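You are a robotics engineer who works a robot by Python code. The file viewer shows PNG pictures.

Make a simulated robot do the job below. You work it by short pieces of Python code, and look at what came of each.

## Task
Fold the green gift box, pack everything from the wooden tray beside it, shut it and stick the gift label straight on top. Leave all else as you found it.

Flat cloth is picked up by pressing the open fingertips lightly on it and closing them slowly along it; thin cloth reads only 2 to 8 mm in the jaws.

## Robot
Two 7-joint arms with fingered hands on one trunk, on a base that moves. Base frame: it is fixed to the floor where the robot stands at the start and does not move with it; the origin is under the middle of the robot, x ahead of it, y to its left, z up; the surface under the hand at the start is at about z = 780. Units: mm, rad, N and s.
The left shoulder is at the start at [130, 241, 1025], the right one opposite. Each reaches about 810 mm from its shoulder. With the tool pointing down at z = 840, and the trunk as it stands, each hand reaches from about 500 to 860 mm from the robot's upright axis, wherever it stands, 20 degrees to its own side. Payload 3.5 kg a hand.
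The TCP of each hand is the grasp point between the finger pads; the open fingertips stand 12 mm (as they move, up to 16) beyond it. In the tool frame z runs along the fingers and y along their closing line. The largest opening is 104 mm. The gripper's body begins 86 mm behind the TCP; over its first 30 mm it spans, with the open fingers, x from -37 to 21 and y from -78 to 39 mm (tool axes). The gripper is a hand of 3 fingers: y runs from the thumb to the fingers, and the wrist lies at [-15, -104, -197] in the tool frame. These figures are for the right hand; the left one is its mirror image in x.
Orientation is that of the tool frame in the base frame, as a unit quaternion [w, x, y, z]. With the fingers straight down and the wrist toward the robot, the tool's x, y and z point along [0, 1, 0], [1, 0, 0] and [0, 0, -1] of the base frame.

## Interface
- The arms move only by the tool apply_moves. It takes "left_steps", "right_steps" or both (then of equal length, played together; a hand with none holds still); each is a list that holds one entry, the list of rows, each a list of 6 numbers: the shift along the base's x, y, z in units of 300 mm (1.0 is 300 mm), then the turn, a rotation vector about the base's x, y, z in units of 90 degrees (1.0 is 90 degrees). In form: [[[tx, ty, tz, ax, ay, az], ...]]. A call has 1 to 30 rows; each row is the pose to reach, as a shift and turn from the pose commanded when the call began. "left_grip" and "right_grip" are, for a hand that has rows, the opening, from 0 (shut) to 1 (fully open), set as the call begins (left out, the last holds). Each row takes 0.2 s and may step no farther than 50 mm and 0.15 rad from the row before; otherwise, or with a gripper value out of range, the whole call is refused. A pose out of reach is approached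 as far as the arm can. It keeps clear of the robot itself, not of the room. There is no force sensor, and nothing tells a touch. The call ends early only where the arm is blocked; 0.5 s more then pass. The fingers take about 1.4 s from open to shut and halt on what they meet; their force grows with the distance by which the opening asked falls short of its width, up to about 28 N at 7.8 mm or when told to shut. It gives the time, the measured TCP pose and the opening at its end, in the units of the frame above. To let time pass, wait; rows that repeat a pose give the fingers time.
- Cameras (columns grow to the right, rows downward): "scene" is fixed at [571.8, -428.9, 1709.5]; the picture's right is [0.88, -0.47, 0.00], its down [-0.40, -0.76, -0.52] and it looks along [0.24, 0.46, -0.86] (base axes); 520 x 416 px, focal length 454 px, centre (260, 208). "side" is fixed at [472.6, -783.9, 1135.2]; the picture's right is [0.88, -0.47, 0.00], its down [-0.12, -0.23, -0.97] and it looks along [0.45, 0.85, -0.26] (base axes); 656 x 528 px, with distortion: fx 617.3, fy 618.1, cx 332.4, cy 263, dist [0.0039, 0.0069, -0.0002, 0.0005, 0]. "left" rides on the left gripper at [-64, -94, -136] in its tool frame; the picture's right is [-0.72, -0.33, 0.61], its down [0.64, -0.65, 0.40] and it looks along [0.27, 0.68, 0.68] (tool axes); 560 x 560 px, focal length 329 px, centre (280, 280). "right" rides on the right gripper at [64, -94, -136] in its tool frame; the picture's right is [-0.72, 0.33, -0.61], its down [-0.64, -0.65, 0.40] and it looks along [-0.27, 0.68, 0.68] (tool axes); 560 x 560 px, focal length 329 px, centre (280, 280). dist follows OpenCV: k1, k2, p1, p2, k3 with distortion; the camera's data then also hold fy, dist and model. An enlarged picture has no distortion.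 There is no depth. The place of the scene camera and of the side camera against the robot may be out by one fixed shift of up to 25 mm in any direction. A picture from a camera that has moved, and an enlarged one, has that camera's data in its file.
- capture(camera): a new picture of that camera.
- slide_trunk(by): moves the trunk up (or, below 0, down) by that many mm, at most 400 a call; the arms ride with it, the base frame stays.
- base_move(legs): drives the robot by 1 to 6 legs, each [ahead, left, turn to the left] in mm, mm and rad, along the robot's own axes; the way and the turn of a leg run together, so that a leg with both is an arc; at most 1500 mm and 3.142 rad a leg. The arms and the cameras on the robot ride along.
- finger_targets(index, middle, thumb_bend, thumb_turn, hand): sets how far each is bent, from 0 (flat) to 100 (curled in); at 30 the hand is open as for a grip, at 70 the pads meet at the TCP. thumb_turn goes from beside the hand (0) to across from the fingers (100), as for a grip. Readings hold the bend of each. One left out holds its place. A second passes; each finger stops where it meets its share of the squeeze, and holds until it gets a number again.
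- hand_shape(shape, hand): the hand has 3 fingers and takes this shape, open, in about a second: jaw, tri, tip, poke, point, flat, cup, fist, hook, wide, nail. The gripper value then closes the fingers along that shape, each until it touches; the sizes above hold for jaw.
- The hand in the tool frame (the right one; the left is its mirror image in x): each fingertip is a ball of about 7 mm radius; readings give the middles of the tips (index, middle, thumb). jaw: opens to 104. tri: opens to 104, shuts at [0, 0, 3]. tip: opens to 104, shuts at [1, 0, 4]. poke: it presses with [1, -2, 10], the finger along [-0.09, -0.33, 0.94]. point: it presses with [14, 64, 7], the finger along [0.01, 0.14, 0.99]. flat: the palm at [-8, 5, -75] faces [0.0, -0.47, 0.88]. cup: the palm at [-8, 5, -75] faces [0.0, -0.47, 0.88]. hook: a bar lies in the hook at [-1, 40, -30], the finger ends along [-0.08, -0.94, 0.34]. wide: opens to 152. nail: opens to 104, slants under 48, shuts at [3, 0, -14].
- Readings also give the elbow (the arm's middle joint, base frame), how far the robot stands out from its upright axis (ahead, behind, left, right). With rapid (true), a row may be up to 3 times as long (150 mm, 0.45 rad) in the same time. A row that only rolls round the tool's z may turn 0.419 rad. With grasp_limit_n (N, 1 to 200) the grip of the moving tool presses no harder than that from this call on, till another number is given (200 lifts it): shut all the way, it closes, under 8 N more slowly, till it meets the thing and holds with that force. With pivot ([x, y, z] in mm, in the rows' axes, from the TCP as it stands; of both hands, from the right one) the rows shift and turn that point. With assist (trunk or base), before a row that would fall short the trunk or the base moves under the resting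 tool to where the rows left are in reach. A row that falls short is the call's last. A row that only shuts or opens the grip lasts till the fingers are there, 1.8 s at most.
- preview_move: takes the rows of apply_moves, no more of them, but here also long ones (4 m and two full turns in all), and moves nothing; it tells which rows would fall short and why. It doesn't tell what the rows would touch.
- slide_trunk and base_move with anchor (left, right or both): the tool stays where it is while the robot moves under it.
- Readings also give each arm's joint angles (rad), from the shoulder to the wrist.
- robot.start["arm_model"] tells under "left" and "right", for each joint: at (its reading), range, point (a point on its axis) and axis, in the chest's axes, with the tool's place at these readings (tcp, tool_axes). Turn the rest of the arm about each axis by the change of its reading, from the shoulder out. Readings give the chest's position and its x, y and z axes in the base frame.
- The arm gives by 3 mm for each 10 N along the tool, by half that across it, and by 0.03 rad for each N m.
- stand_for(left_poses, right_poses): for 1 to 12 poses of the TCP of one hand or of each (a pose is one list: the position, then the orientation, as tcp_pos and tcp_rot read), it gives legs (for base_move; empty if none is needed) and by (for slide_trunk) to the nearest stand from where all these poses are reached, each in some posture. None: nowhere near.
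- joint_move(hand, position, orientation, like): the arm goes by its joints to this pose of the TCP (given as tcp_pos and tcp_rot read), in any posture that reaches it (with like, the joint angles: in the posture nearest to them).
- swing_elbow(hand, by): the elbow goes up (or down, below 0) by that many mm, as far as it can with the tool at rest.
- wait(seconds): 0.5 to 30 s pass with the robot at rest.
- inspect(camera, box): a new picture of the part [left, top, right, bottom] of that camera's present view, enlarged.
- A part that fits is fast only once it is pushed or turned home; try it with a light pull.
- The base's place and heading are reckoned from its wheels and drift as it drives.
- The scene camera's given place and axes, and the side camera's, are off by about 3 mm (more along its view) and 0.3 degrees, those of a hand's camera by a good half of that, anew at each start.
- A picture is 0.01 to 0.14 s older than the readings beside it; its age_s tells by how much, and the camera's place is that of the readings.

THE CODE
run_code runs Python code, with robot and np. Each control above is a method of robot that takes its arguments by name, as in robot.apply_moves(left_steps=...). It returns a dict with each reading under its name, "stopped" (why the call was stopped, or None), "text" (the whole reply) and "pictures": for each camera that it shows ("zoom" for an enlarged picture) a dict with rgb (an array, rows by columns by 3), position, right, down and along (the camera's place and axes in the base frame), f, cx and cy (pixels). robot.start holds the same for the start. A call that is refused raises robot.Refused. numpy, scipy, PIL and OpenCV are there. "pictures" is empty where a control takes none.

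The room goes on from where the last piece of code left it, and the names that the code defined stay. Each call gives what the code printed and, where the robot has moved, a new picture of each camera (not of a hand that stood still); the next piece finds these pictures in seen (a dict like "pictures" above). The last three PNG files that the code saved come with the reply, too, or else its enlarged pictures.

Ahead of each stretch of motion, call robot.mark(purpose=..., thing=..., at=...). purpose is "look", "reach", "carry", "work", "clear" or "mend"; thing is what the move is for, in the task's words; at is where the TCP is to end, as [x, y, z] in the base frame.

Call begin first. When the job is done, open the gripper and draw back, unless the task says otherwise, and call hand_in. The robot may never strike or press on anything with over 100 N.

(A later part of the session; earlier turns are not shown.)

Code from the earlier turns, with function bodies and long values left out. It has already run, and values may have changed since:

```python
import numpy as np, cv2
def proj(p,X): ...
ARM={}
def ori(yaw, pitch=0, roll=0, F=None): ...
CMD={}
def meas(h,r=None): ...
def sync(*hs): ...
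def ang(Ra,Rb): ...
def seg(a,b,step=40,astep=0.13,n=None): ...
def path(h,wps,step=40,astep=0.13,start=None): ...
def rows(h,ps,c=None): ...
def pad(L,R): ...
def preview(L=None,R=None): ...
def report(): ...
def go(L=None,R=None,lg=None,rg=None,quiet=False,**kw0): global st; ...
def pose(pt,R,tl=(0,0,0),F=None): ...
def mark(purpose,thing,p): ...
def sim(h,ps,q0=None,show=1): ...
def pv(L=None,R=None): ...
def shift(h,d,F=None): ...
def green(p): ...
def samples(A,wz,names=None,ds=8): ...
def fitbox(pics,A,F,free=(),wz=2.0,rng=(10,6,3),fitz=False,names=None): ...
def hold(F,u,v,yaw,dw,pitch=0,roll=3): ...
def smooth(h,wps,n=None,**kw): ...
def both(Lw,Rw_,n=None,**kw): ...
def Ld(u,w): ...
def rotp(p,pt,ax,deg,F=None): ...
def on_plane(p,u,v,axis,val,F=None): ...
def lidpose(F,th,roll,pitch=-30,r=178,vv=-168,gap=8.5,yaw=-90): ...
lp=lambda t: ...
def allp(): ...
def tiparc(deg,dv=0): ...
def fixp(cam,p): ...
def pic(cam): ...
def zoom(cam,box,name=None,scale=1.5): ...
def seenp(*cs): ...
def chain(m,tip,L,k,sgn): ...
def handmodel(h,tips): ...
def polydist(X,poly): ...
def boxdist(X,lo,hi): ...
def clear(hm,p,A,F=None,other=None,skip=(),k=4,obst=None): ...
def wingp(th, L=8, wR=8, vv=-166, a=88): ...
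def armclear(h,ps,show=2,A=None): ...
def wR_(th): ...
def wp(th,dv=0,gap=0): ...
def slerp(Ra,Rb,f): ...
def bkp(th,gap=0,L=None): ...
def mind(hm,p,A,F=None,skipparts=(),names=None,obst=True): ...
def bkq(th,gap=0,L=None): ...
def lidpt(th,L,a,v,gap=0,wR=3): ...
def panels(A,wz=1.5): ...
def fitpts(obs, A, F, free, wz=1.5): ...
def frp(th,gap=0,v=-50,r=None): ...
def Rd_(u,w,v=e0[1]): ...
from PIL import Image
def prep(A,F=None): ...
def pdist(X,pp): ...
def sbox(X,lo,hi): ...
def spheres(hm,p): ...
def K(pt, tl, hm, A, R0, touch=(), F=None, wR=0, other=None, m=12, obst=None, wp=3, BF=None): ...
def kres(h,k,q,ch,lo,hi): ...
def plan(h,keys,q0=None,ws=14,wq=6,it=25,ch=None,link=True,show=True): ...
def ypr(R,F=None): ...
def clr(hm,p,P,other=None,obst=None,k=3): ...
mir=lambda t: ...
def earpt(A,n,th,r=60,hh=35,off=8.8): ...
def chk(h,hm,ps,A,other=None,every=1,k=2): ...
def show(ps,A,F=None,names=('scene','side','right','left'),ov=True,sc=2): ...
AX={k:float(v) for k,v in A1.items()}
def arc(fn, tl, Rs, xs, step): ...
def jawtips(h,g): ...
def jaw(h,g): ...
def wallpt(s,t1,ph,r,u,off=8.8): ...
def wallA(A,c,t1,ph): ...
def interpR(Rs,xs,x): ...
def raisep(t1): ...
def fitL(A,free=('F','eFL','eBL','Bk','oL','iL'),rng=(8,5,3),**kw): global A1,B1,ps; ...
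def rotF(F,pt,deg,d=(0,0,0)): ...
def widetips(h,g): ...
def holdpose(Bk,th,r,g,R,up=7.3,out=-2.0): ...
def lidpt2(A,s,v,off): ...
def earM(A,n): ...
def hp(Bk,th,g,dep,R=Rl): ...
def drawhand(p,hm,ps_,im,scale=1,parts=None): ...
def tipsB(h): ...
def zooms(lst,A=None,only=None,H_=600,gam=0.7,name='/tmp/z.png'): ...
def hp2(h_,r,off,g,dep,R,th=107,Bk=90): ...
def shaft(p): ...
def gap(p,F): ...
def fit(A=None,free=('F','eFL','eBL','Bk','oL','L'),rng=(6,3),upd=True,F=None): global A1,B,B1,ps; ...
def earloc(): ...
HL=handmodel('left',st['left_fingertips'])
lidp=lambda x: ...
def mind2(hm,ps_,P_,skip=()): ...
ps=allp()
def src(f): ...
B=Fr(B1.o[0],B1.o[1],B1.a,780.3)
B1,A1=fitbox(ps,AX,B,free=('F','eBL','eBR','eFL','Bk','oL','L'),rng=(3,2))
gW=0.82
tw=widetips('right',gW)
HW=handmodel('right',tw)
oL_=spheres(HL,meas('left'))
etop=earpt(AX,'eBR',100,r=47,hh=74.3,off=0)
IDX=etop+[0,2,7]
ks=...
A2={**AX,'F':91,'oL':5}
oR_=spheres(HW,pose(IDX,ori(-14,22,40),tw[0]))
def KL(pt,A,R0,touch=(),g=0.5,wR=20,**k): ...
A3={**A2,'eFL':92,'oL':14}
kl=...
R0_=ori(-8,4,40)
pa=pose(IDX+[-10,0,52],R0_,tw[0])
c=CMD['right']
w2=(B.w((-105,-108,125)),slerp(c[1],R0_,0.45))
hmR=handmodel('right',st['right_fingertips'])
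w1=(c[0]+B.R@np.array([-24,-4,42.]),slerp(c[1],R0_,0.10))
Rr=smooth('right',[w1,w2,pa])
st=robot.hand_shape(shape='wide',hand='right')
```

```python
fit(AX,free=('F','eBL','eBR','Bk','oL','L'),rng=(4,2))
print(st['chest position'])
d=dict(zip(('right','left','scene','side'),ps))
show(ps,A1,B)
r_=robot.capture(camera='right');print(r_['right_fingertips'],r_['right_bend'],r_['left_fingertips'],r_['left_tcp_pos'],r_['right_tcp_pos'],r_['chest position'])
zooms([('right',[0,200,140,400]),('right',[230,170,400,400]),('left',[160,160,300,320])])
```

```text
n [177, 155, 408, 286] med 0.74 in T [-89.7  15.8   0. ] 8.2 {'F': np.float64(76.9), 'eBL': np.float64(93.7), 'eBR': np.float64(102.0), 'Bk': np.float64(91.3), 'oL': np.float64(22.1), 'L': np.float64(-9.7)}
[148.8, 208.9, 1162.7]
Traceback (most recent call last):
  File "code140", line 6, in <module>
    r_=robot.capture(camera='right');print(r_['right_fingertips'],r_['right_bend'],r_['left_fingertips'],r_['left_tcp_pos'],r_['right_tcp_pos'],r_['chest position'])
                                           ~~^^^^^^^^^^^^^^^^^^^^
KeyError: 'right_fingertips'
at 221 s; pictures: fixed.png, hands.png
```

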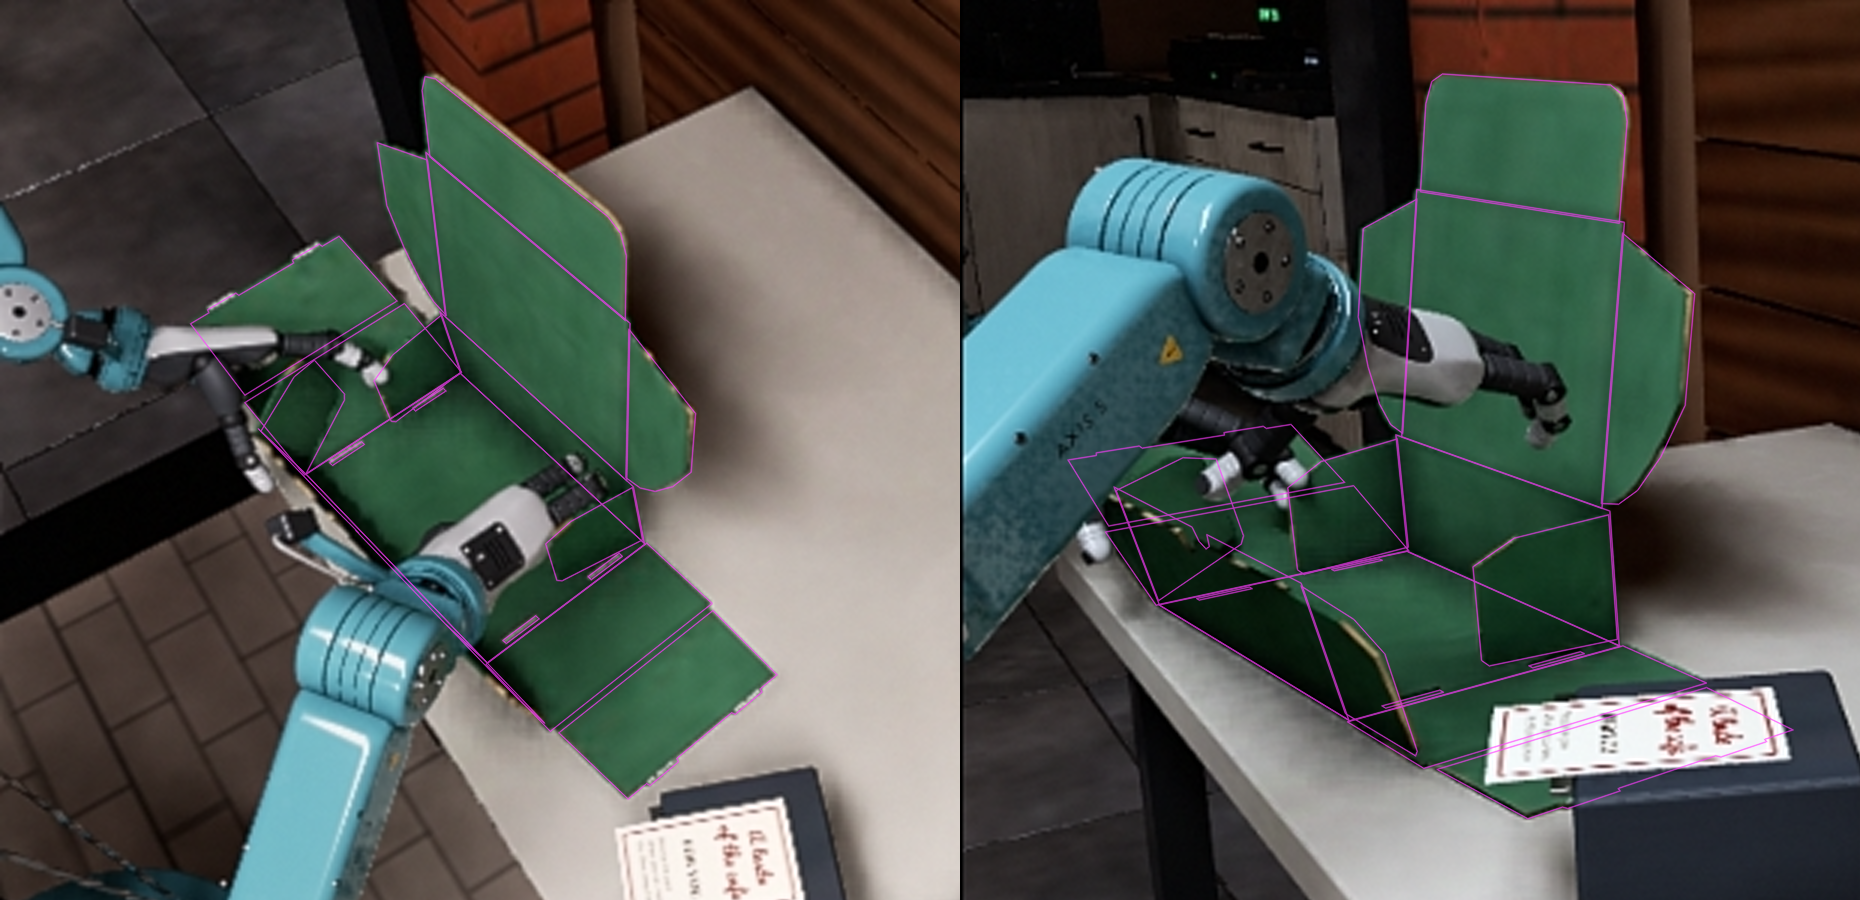

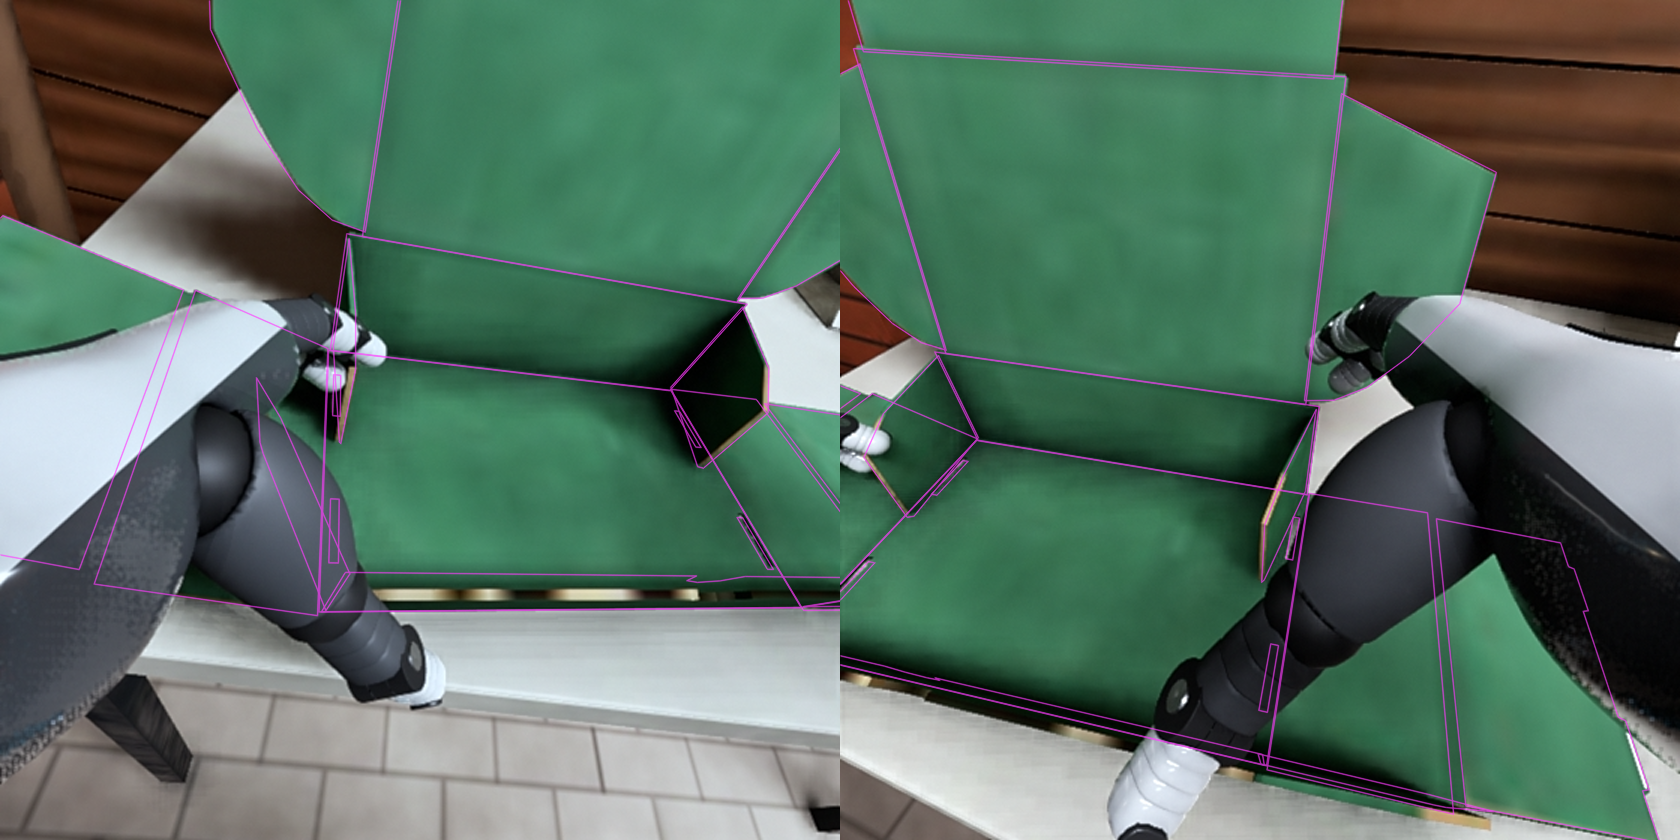

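```python
AX.update(F=72,eBL=93.7,eBR=102,oL=22)
fit(AX,free=('F','eBL','eBR','Bk','oL','L'),rng=(3,2))
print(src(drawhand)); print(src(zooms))
d=dict(zip(('right','left','scene','side'),ps))
tw1=widetips('right',1);HW1=handmodel('right',tw1)
ims=[]
for cam,box in(('right',[150,150,560,560]),('side',[40,190,220,330]),('left',[260,200,560,560])):
    z=robot.inspect(camera=cam,box=box)['pictures'];z=z.get('zoom') or z[cam]
    im=z['rgb'].copy();im=(255*(im/255)**0.6).astype(np.uint8)
    X,r=spheres(HW1,meas('right'))
    for x,rr,n in zip(X,r,HW1[2]):
        if n[:2] in('th','id','mi'):
            dd=(x-z['position'])@z['along']
            if dd>10:
                uv=proj(z,x[None])[0];cv2.circle(im,(int(uv[0]),int(uv[1])),int(rr*z['f']/dd),(255,255,0),1)
    ims.append(cv2.resize(im,(int(im.shape[1]*640/im.shape[0]),640)))
Image.fromarray(np.concatenate(ims,1)).save('/tmp/z.png')
```

```text
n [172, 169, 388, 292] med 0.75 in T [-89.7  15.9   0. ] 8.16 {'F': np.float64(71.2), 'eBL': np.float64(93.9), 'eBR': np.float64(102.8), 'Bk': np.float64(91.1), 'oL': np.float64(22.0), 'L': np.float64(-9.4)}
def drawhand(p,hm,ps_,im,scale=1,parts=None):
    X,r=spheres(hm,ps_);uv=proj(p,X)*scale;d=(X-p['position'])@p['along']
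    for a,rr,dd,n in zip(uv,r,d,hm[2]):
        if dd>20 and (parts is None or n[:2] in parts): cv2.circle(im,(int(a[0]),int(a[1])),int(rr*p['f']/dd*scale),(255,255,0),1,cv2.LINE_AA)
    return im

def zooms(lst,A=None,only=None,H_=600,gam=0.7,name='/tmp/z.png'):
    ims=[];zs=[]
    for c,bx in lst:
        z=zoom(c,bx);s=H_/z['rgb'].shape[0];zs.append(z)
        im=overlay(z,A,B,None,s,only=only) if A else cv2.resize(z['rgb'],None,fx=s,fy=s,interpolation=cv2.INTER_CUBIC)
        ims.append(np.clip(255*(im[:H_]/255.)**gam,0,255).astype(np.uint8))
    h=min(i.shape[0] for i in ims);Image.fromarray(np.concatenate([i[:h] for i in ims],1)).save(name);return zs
at 221 s; pictures: none, as the robot has not moved
```

View /tmp/z.png

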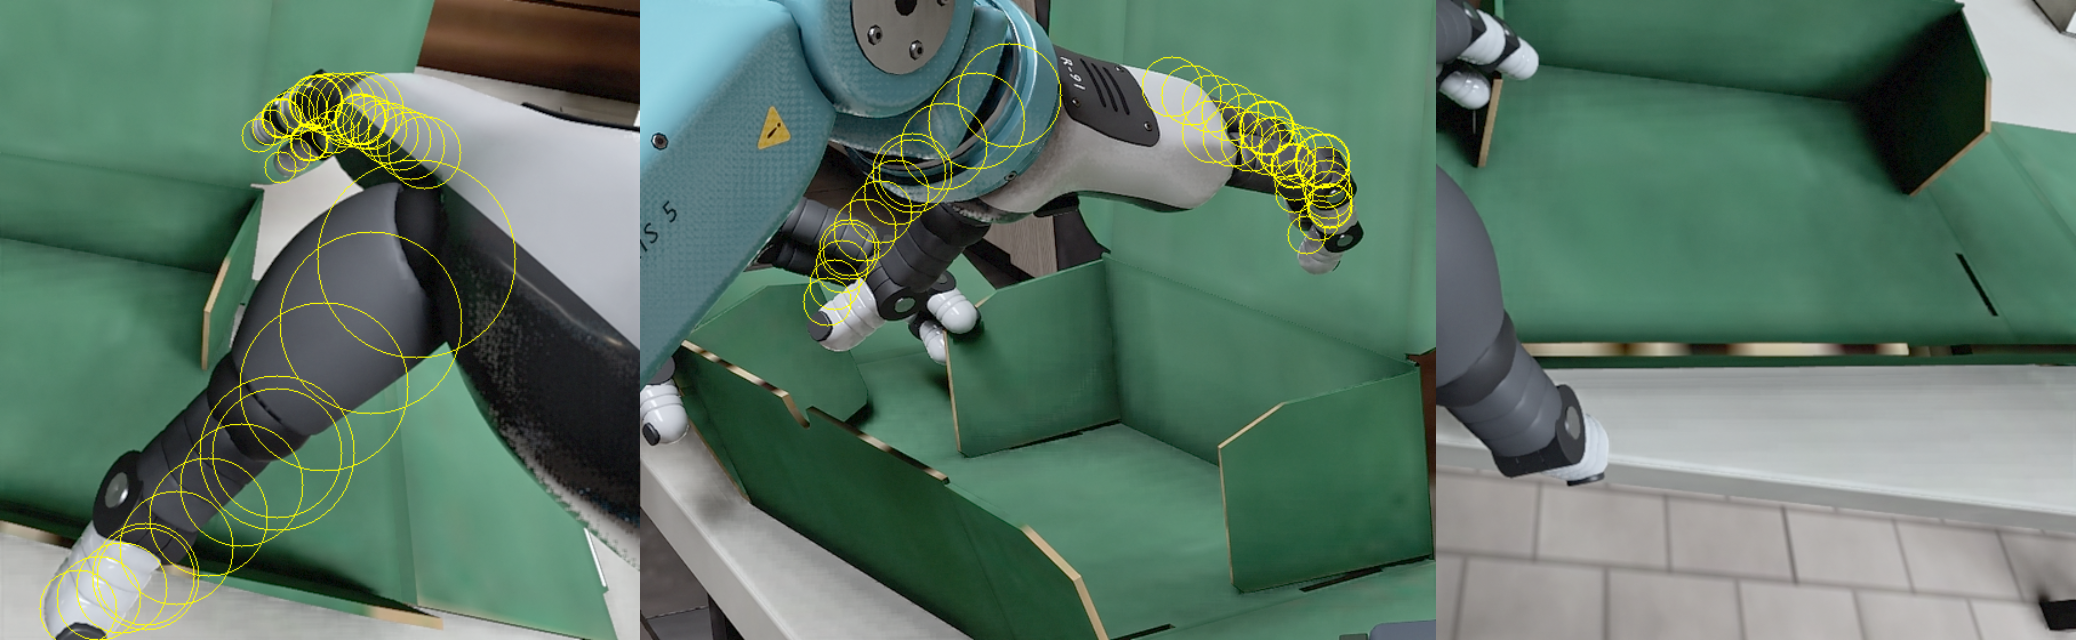

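```python
AX.update(F=71.2,eBR=102.8,Bk=91.2)
def wide_model(h,t):
    # straight thumb for the wide shape
    C,r,n=handmodel(h,t);keep=[i for i,x in enumerate(n) if not x.startswith('th')]
    s=1 if h=='right' else -1
    a=np.array([8*s,-20,-85.]);b=np.array(t[2],float);k1=a+(b-a)*0.45;k2=a+(b-a)*0.76+[0,3,3]
    S=[];
    for p0,p1,r0,r1,nm in((a,k1,18,13,'th1'),(k1,k2,11.5,11,'th2'),(k2,b,9.5,8,'th3')):
        for f in np.linspace(0,1,5):S.append((p0+(p1-p0)*f,r0+(r1-r0)*f,nm))
    return np.r_[C[keep],[x[0] for x in S]],np.r_[r[keep],[x[1] for x in S]],[n[i] for i in keep]+[x[2] for x in S]
HW1=wide_model('right',tw1)
etop=earpt(AX,'eBR',102.8,r=47,hh=74.3,off=0);IDX=etop+[0.4,2,7];print(IDX)
RH=ori(-12,1,40)
pland=pose(IDX,RH,tw1[0]);ppre=pose(IDX+[-2,-2.5,9],RH,tw1[0])
for p_ in(ppre,pland): print(np.round(B.l(p_[0]+tw1@RH.T),1).tolist(),clr(HW1,p_,prep(AX),oL_,k=5))
Rr=smooth('right',[ppre],step=22);print(len(Rr),pv(R=Rr))
mark('reach','back-right ear of the gift box',pland)
go(R=Rr)
print(st['right_fingertips'])
zs=zooms([('right',[270,170,400,330]),('side',[90,220,220,330]),('right',[130,420,330,560])])
```

```text
[  34.52201027 -112.08722061   81.82387138]
[[32.5, -114.6, 90.8], [28.6, -125.4, 77.9], [-131.2, -84.9, 84.5]] eBR/mid3:4 F/th2:9 eFR/th2:24 wR/mid2:38 Bk/mid2:39
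[[34.5, -112.1, 81.8], [30.6, -122.9, 68.9], [-129.2, -82.4, 75.5]] eBR/idx3:-1 F/th2:-0 eFR/th2:19 Bk/mid2:36 L/idx3:37
4 ok
["right joints allow a turn about the tool's z of: [1.222, -3.316]"]
l tcp [-73.9  93.5  62.4] meas-cmd [ 0.9 -0.5  2. ] rot [ 0.2 -1.4 -0. ] open 113.8 q [1.9, 0.64, -2.56, 2.13, 2.86, 0.83, 0.28]
   tips [[5.0, 114.1, 65.9], [4.3, 129.0, 48.8], [-122.1, 99.8, 48.8]] [16.0, 14.0, 33.0, 100.0]
r tcp [-45.9 -93.3  77.2] meas-cmd [1.2 0.  2.9] rot [ 0.2 -0.   0.1] open 151.2 q [0.48, 0.34, -0.38, 1.91, 0.58, -1.12, 0.83]
   tips [[33.4, -114.1, 93.2], [32.0, -126.9, 81.8], [-130.3, -86.4, 88.0]] [14.0, 16.0, 0.0, 100.0]
[[6.3, 82.1, -13.7], [-10.9, 83.2, -13.3], [-0.2, -83.8, -16.3]]
at 222 s; pictures: scene, right, side, z.png
```

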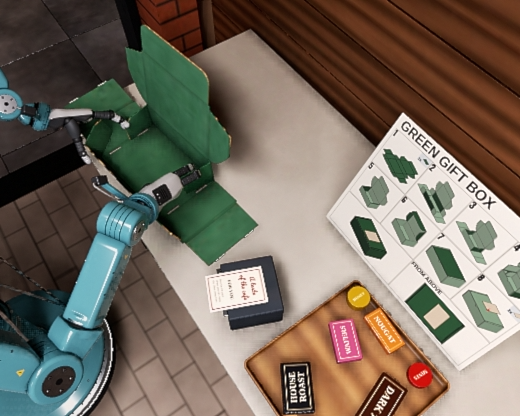

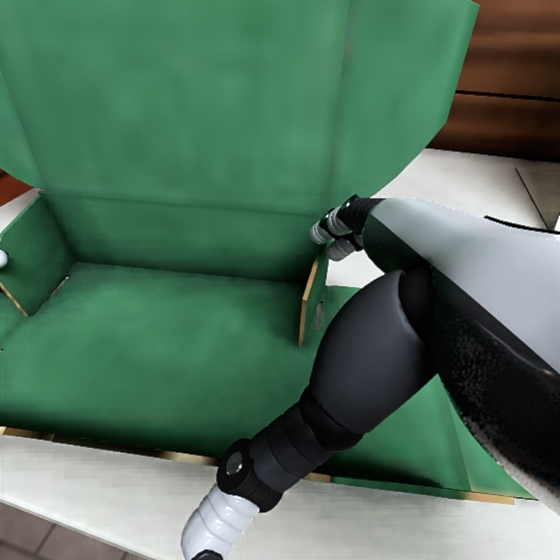

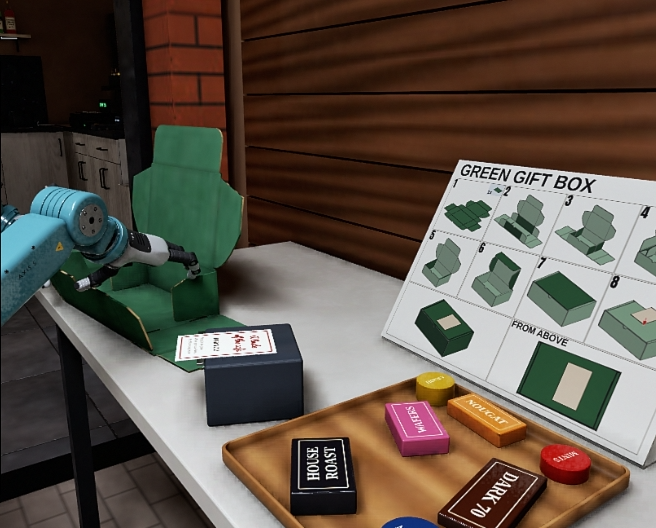

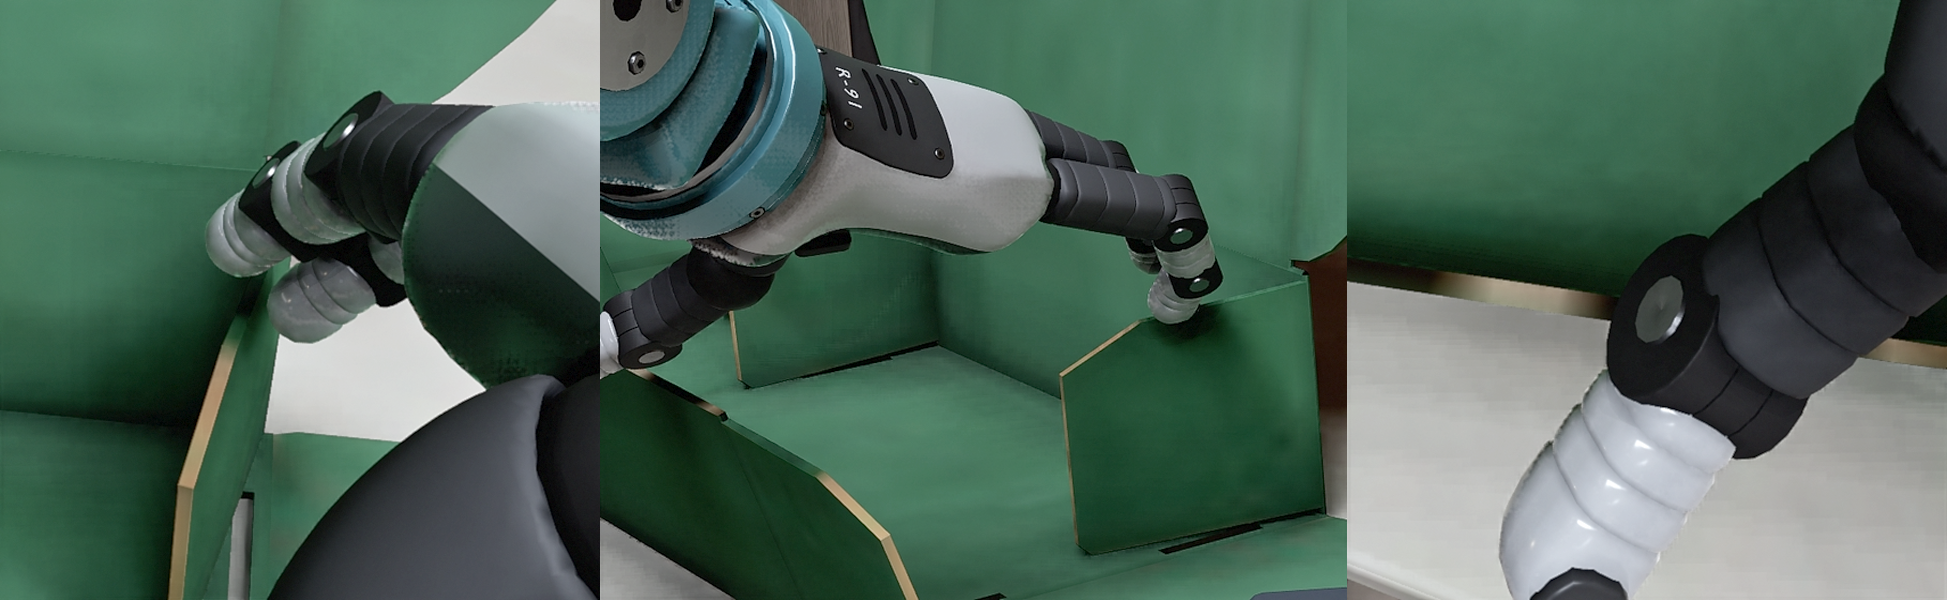

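```python
z=zs[0];s=600/z['rgb'].shape[0]
tp=tipsB('right')
for nm,X in(('idx',tp[0]),('mid',tp[1]),('etop47',etop),('corner',earpt(AX,'eBR',102.8,54.5,73.5,0)),('tipTop',earpt(AX,'eBR',102.8,78.5,61.5,0)),('root',earpt(AX,'eBR',102.8,0,77.5,0))):
    W=B.w(X);print(nm,np.round(proj(z,W[None])[0]*s,1),'px/mm',round(z['f']*s/((W-z['position'])@z['along']),2))
z=zs[1];s=600/z['rgb'].shape[0]
for nm,X in(('idx',tp[0]),('mid',tp[1]),('corner',earpt(AX,'eBR',102.8,54.5,73.5,0)),('tipTop',earpt(AX,'eBR',102.8,78.5,61.5,0))):
    W=B.w(X);print(nm,np.round(proj(z,W[None])[0]*s+[600,0],1))
```

```text
idx [245.7 240.3] px/mm 5.66
mid [310.6 302.4] px/mm 5.52
etop47 [236.7 319.3] px/mm 5.34
corner [225.6 347.1] px/mm 5.45
tipTop [183.6 481.6] px/mm 5.65
root [296.5 174.3] px/mm 4.73
idx [1152.7  256.8]
mid [1173.5  303.1]
corner [1134.3  321.9]
tipTop [1058.4  373.7]
at 222 s; pictures: none, as the robot has not moved
```

```python
c=CMD['right']
Rr=[(c[0]+B.R@np.array(d_),c[1]) for d_ in([0.5,0,-8.],[1,0,-15.],[1,0,-21.])]
mark('work','back wall of the gift box',Rr[-1])
go(R=Rr)
print(st['right_fingertips'])
fit(AX,free=('F','eBL','eBR','Bk','oL','L'),rng=(3,2))
zs=zooms([('right',[270,170,400,330]),('side',[90,220,220,330]),('right',[130,420,330,560])])
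```

```text
["right joints allow a turn about the tool's z of: [1.396, -3.142]"]
l tcp [-74.   93.5  62.4] meas-cmd [ 0.8 -0.4  2. ] rot [ 0.1 -1.4 -0.1] open 113.8 q [1.9, 0.64, -2.56, 2.13, 2.86, 0.83, 0.29]
   tips [[5.0, 114.0, 66.0], [4.2, 129.0, 48.8], [-122.1, 99.8, 48.7]] [16.0, 14.0, 33.0, 100.0]
r tcp [-45.4 -93.   59.6] meas-cmd [0.7 0.3 6.3] rot [ 0.1 -0.6  0.1] open 152.1 q [0.45, 0.34, -0.39, 1.87, 0.57, -1.06, 0.8]
   tips [[35.7, -113.4, 78.4], [32.4, -126.7, 65.0], [-129.5, -83.5, 70.3]] [13.0, 16.0, 0.0, 100.0]
[[8.2, 84.0, -14.7], [-10.9, 83.2, -13.3], [2.3, -84.0, -15.2]]
n [164, 181, 385, 293] med 0.84 in T [-89.7  16.2   0. ] 8.11 {'F': np.float64(70.8), 'eBL': np.float64(94.0), 'eBR': np.float64(102.2), 'Bk': np.float64(91.2), 'oL': np.float64(21.6), 'L': np.float64(-9.5)}
at 224 s; pictures: scene, right, side, z.png
```

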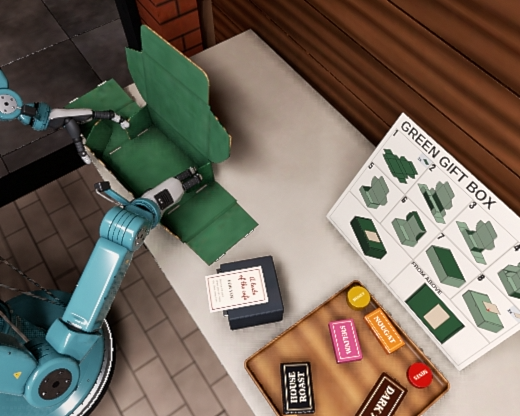

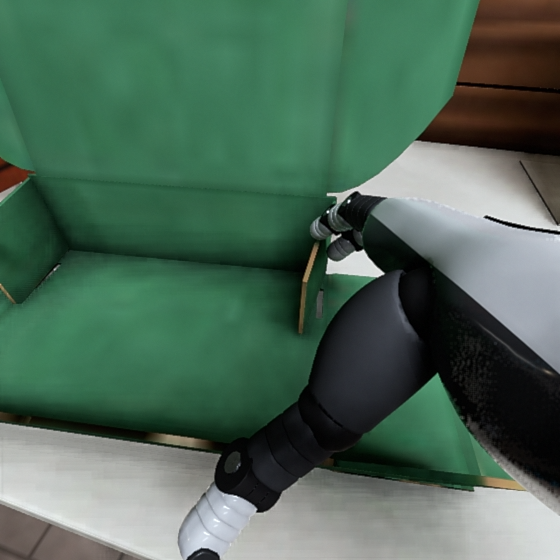

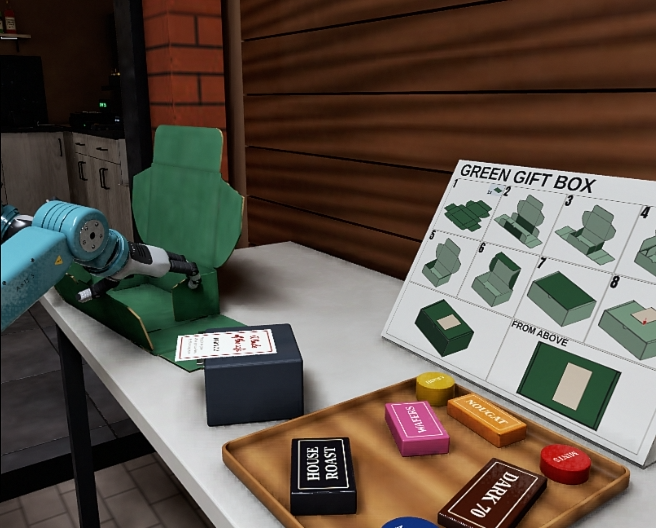

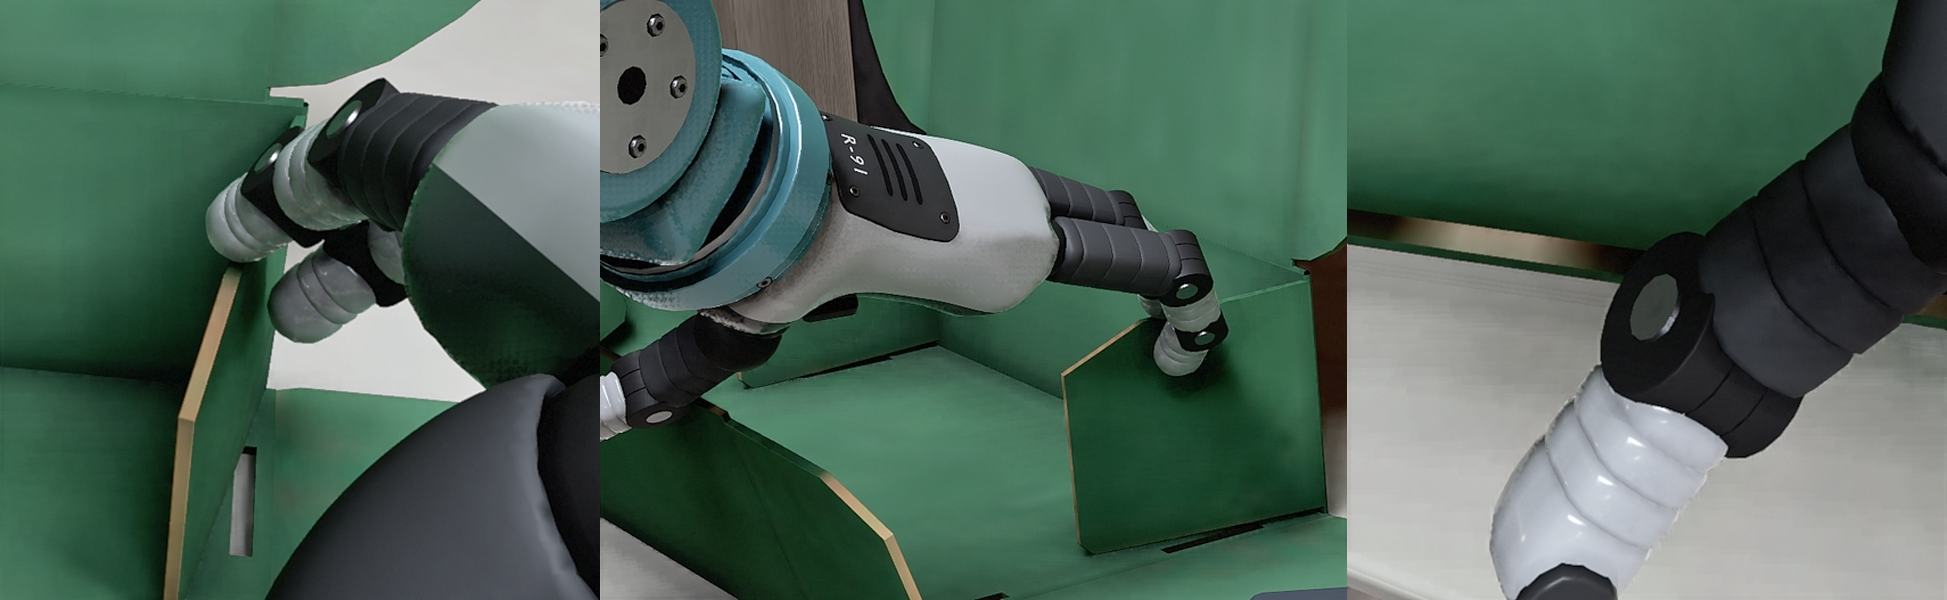

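```python
zs=zooms([('left',[150,270,330,490]),('scene',[55,110,115,175]),('side',[25,245,105,305]),('right',[160,400,320,560])],H_=560)
for z in zs: print(z['rgb'].shape, 560/z['rgb'].shape[0], int(z['rgb'].shape[1]*560/z['rgb'].shape[0]))
```

```text
(560, 560, 3) 1.0 560
(416, 520, 3) 1.3461538461538463 700
(527, 656, 3) 1.0626185958254268 697
(560, 560, 3) 1.0 560
at 224 s; pictures: none, as the robot has not moved
```

View /tmp/z.png

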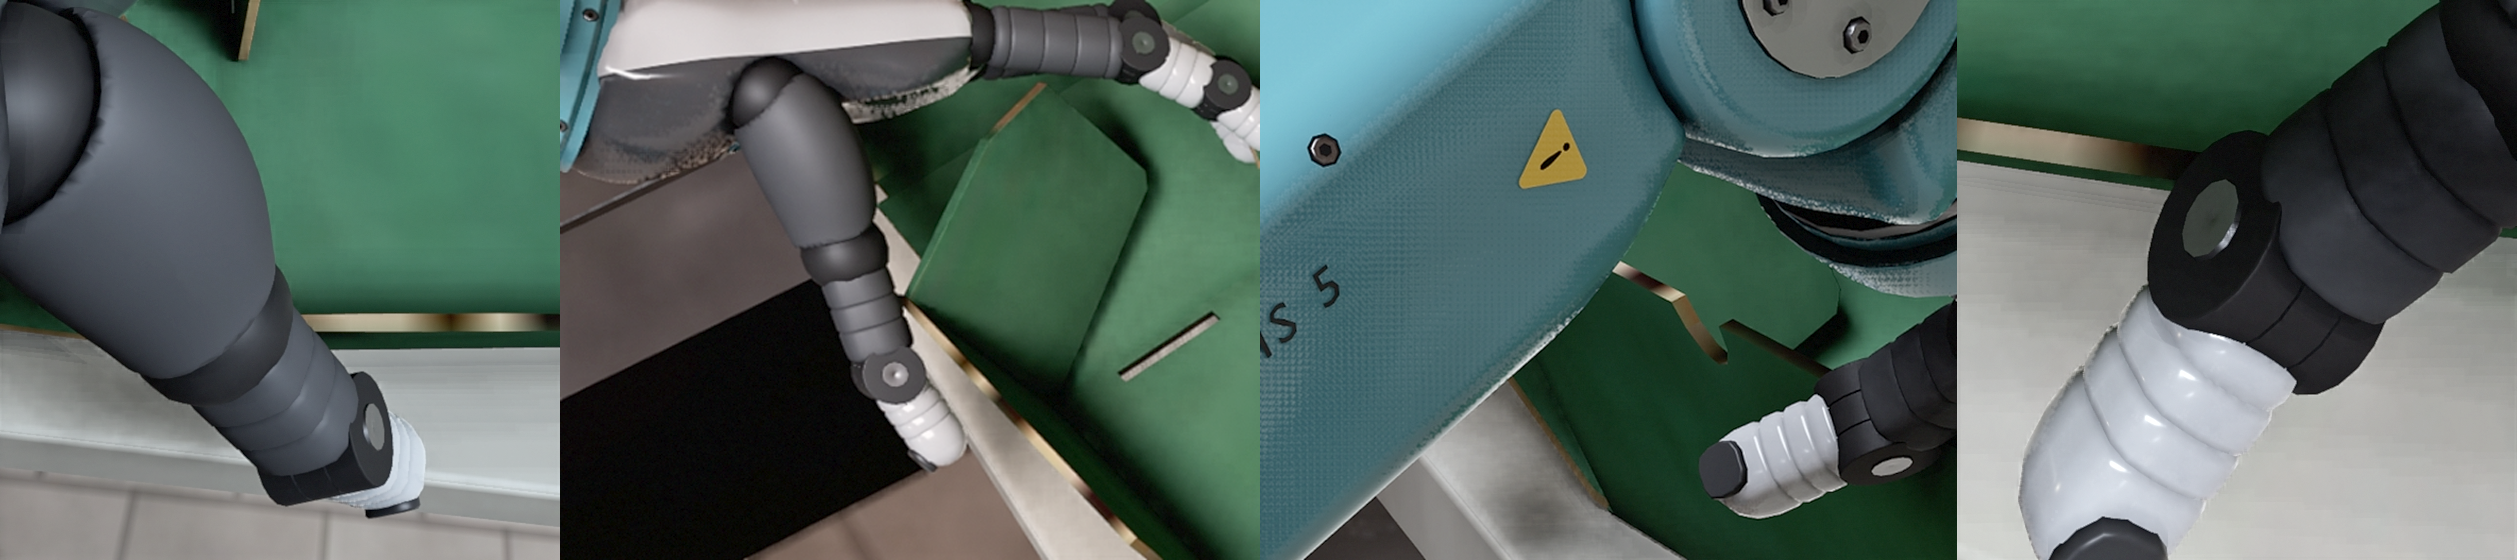

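```python
print([np.round(x,2) for x in (ARM['left']['lo'],ARM['left']['hi'])] if 'lo' in ARM['left'] else ARM['left'].keys())
cl=CMD['left'];hmL=wide_model('left',st['left_fingertips'])
oR_=spheres(HW1,meas('right'))
fi=np.array(st['left_fingertips'][0])
p0=B.l(cl[0]+cl[1]@fi);print(p0)
l1=pose(p0+[0,1,12],ori(10,-10,-54),fi)
l2=pose(p0+[-6,25,42],ori(0,-6,-55),fi)
hj,fj,tj=jaw('left',1)
l3=pose((-8,190,105),ori(-22,4,-52),fj)
Lr=smooth('left',[l1,l2,l3],step=30)
chk('left',hmL,Lr,AX,k=3)
print(clr(hj,l3,prep(AX),oR_))
cr=CMD['right'];fr_=np.array(st['right_fingertips'][0]);pi_=B.l(cr[0]+cr[1]@fr_)
r1=pose(pi_+[0,0,-1.5],ori(-12,-3,40),fr_)
Rr=seg(cr,r1,n=3)
print(len(Lr),pv(Lr,Rr))
```

```text
dict_keys(['at', 'rg', 'p', 'a', 'tcp', 'T'])
[  4.03414309 114.31286063  62.00904205]
  l 0 [-76. 101.  73.] F/th2:-5 eFL/th2:-3 eBL/idx3:2
  l 1 [-80. 120.  88.] F/th3:9 eFL/th3:11 eBL/mid3:18
  l 2 [-81. 142.  97.] F/th3:28 eFL/mid3:29 eBL/mid3:34
  l 3 [-76. 163. 100.] eFL/mid3:39 eBL/mid3:46 F/th3:50
  l 4 [-70. 183. 102.] iL/th3:44 oL/th3:47 eFL/idx3:47
  l 5 [-65. 204. 104.] iL/th3:32 oL/th3:52 wL/mid2:55
  l 6 [-62. 213. 105.] iL/th3:26 wL/mid2:55 oL/th3:57
eFL/idx3:38 iL/mid3:56 oL/mid3:58
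7 ok
at 224 s; pictures: scene, side
```

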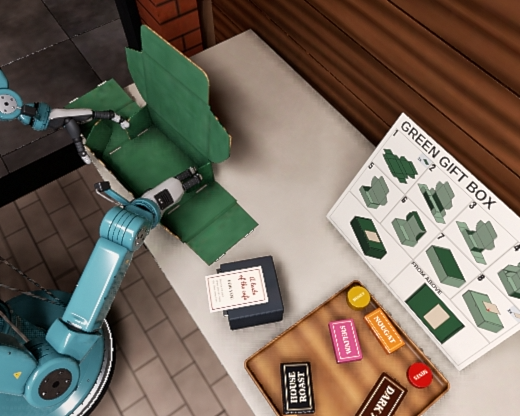

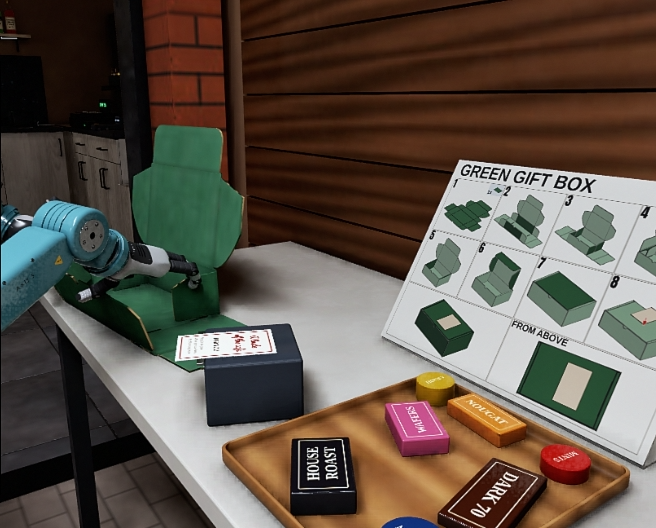

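```python
Lr=[l1]+smooth('left',[l2,l3],step=30,start=l1)
chk('left',hmL,Lr[:3],AX,k=3)
Rr=seg(cr,r1,n=2)
mark('reach','front-left ear of the gift box',l3)
go(Lr,Rr,quiet=True)
st=robot.hand_shape(shape='jaw',hand='left');report()
print(st['right_fingertips'])
fit({**AX,'F':74},free=('F','eBL','eBR','Bk','oL','L'),rng=(4,2))
show(ps,A1,B)
```

```text
l 0 [-76.  97.  73.] F/th2:-5 eFL/th2:-3 eBL/mid3:1
  l 1 [-78. 111.  82.] F/th2:-1 eFL/th2:2 eBL/mid3:10
  l 2 [-81. 134.  95.] F/th3:21 eFL/th3:23 eBL/mid3:29
l tcp [-60.2 213.5 103.1] meas-cmd [ 2.2  0.2 -1.9] rot [-0.  -0.   0.2] open 99.0 q [0.99, 1.24, -1.23, 1.78, 2.42, -0.47, -0.26]
   tips [[-7.7, 187.2, 110.3], [-2.3, 194.3, 96.9], [-115.4, 234.4, 97.0]] [31.0, 29.0, 32.0, 98.0]
r tcp [-45.9 -94.3  65.2] meas-cmd [ 1.1 -1.   7.5] rot [-0.2 -2.7 -0. ] open 152.1 q [0.48, 0.34, -0.38, 1.88, 0.59, -1.12, 0.82]
   tips [[34.1, -117.6, 79.9], [32.0, -128.1, 67.8], [-129.0, -86.4, 77.4]] [14.0, 16.0, 0.0, 100.0]
[[5.2, 83.0, -15.6], [-10.9, 83.2, -13.3], [0.2, -83.0, -15.1]]
n [138, 281, 375, 262] med 0.76 in T [-89.3  15.9   0. ] 8.53 {'F': np.float64(73.1), 'eBL': np.float64(90.0), 'eBR': np.float64(100.9), 'Bk': np.float64(92.5), 'oL': np.float64(21.8), 'L': np.float64(-11.1)}
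at 227 s; pictures: scene, right, left, side, fixed.png, hands.png
```

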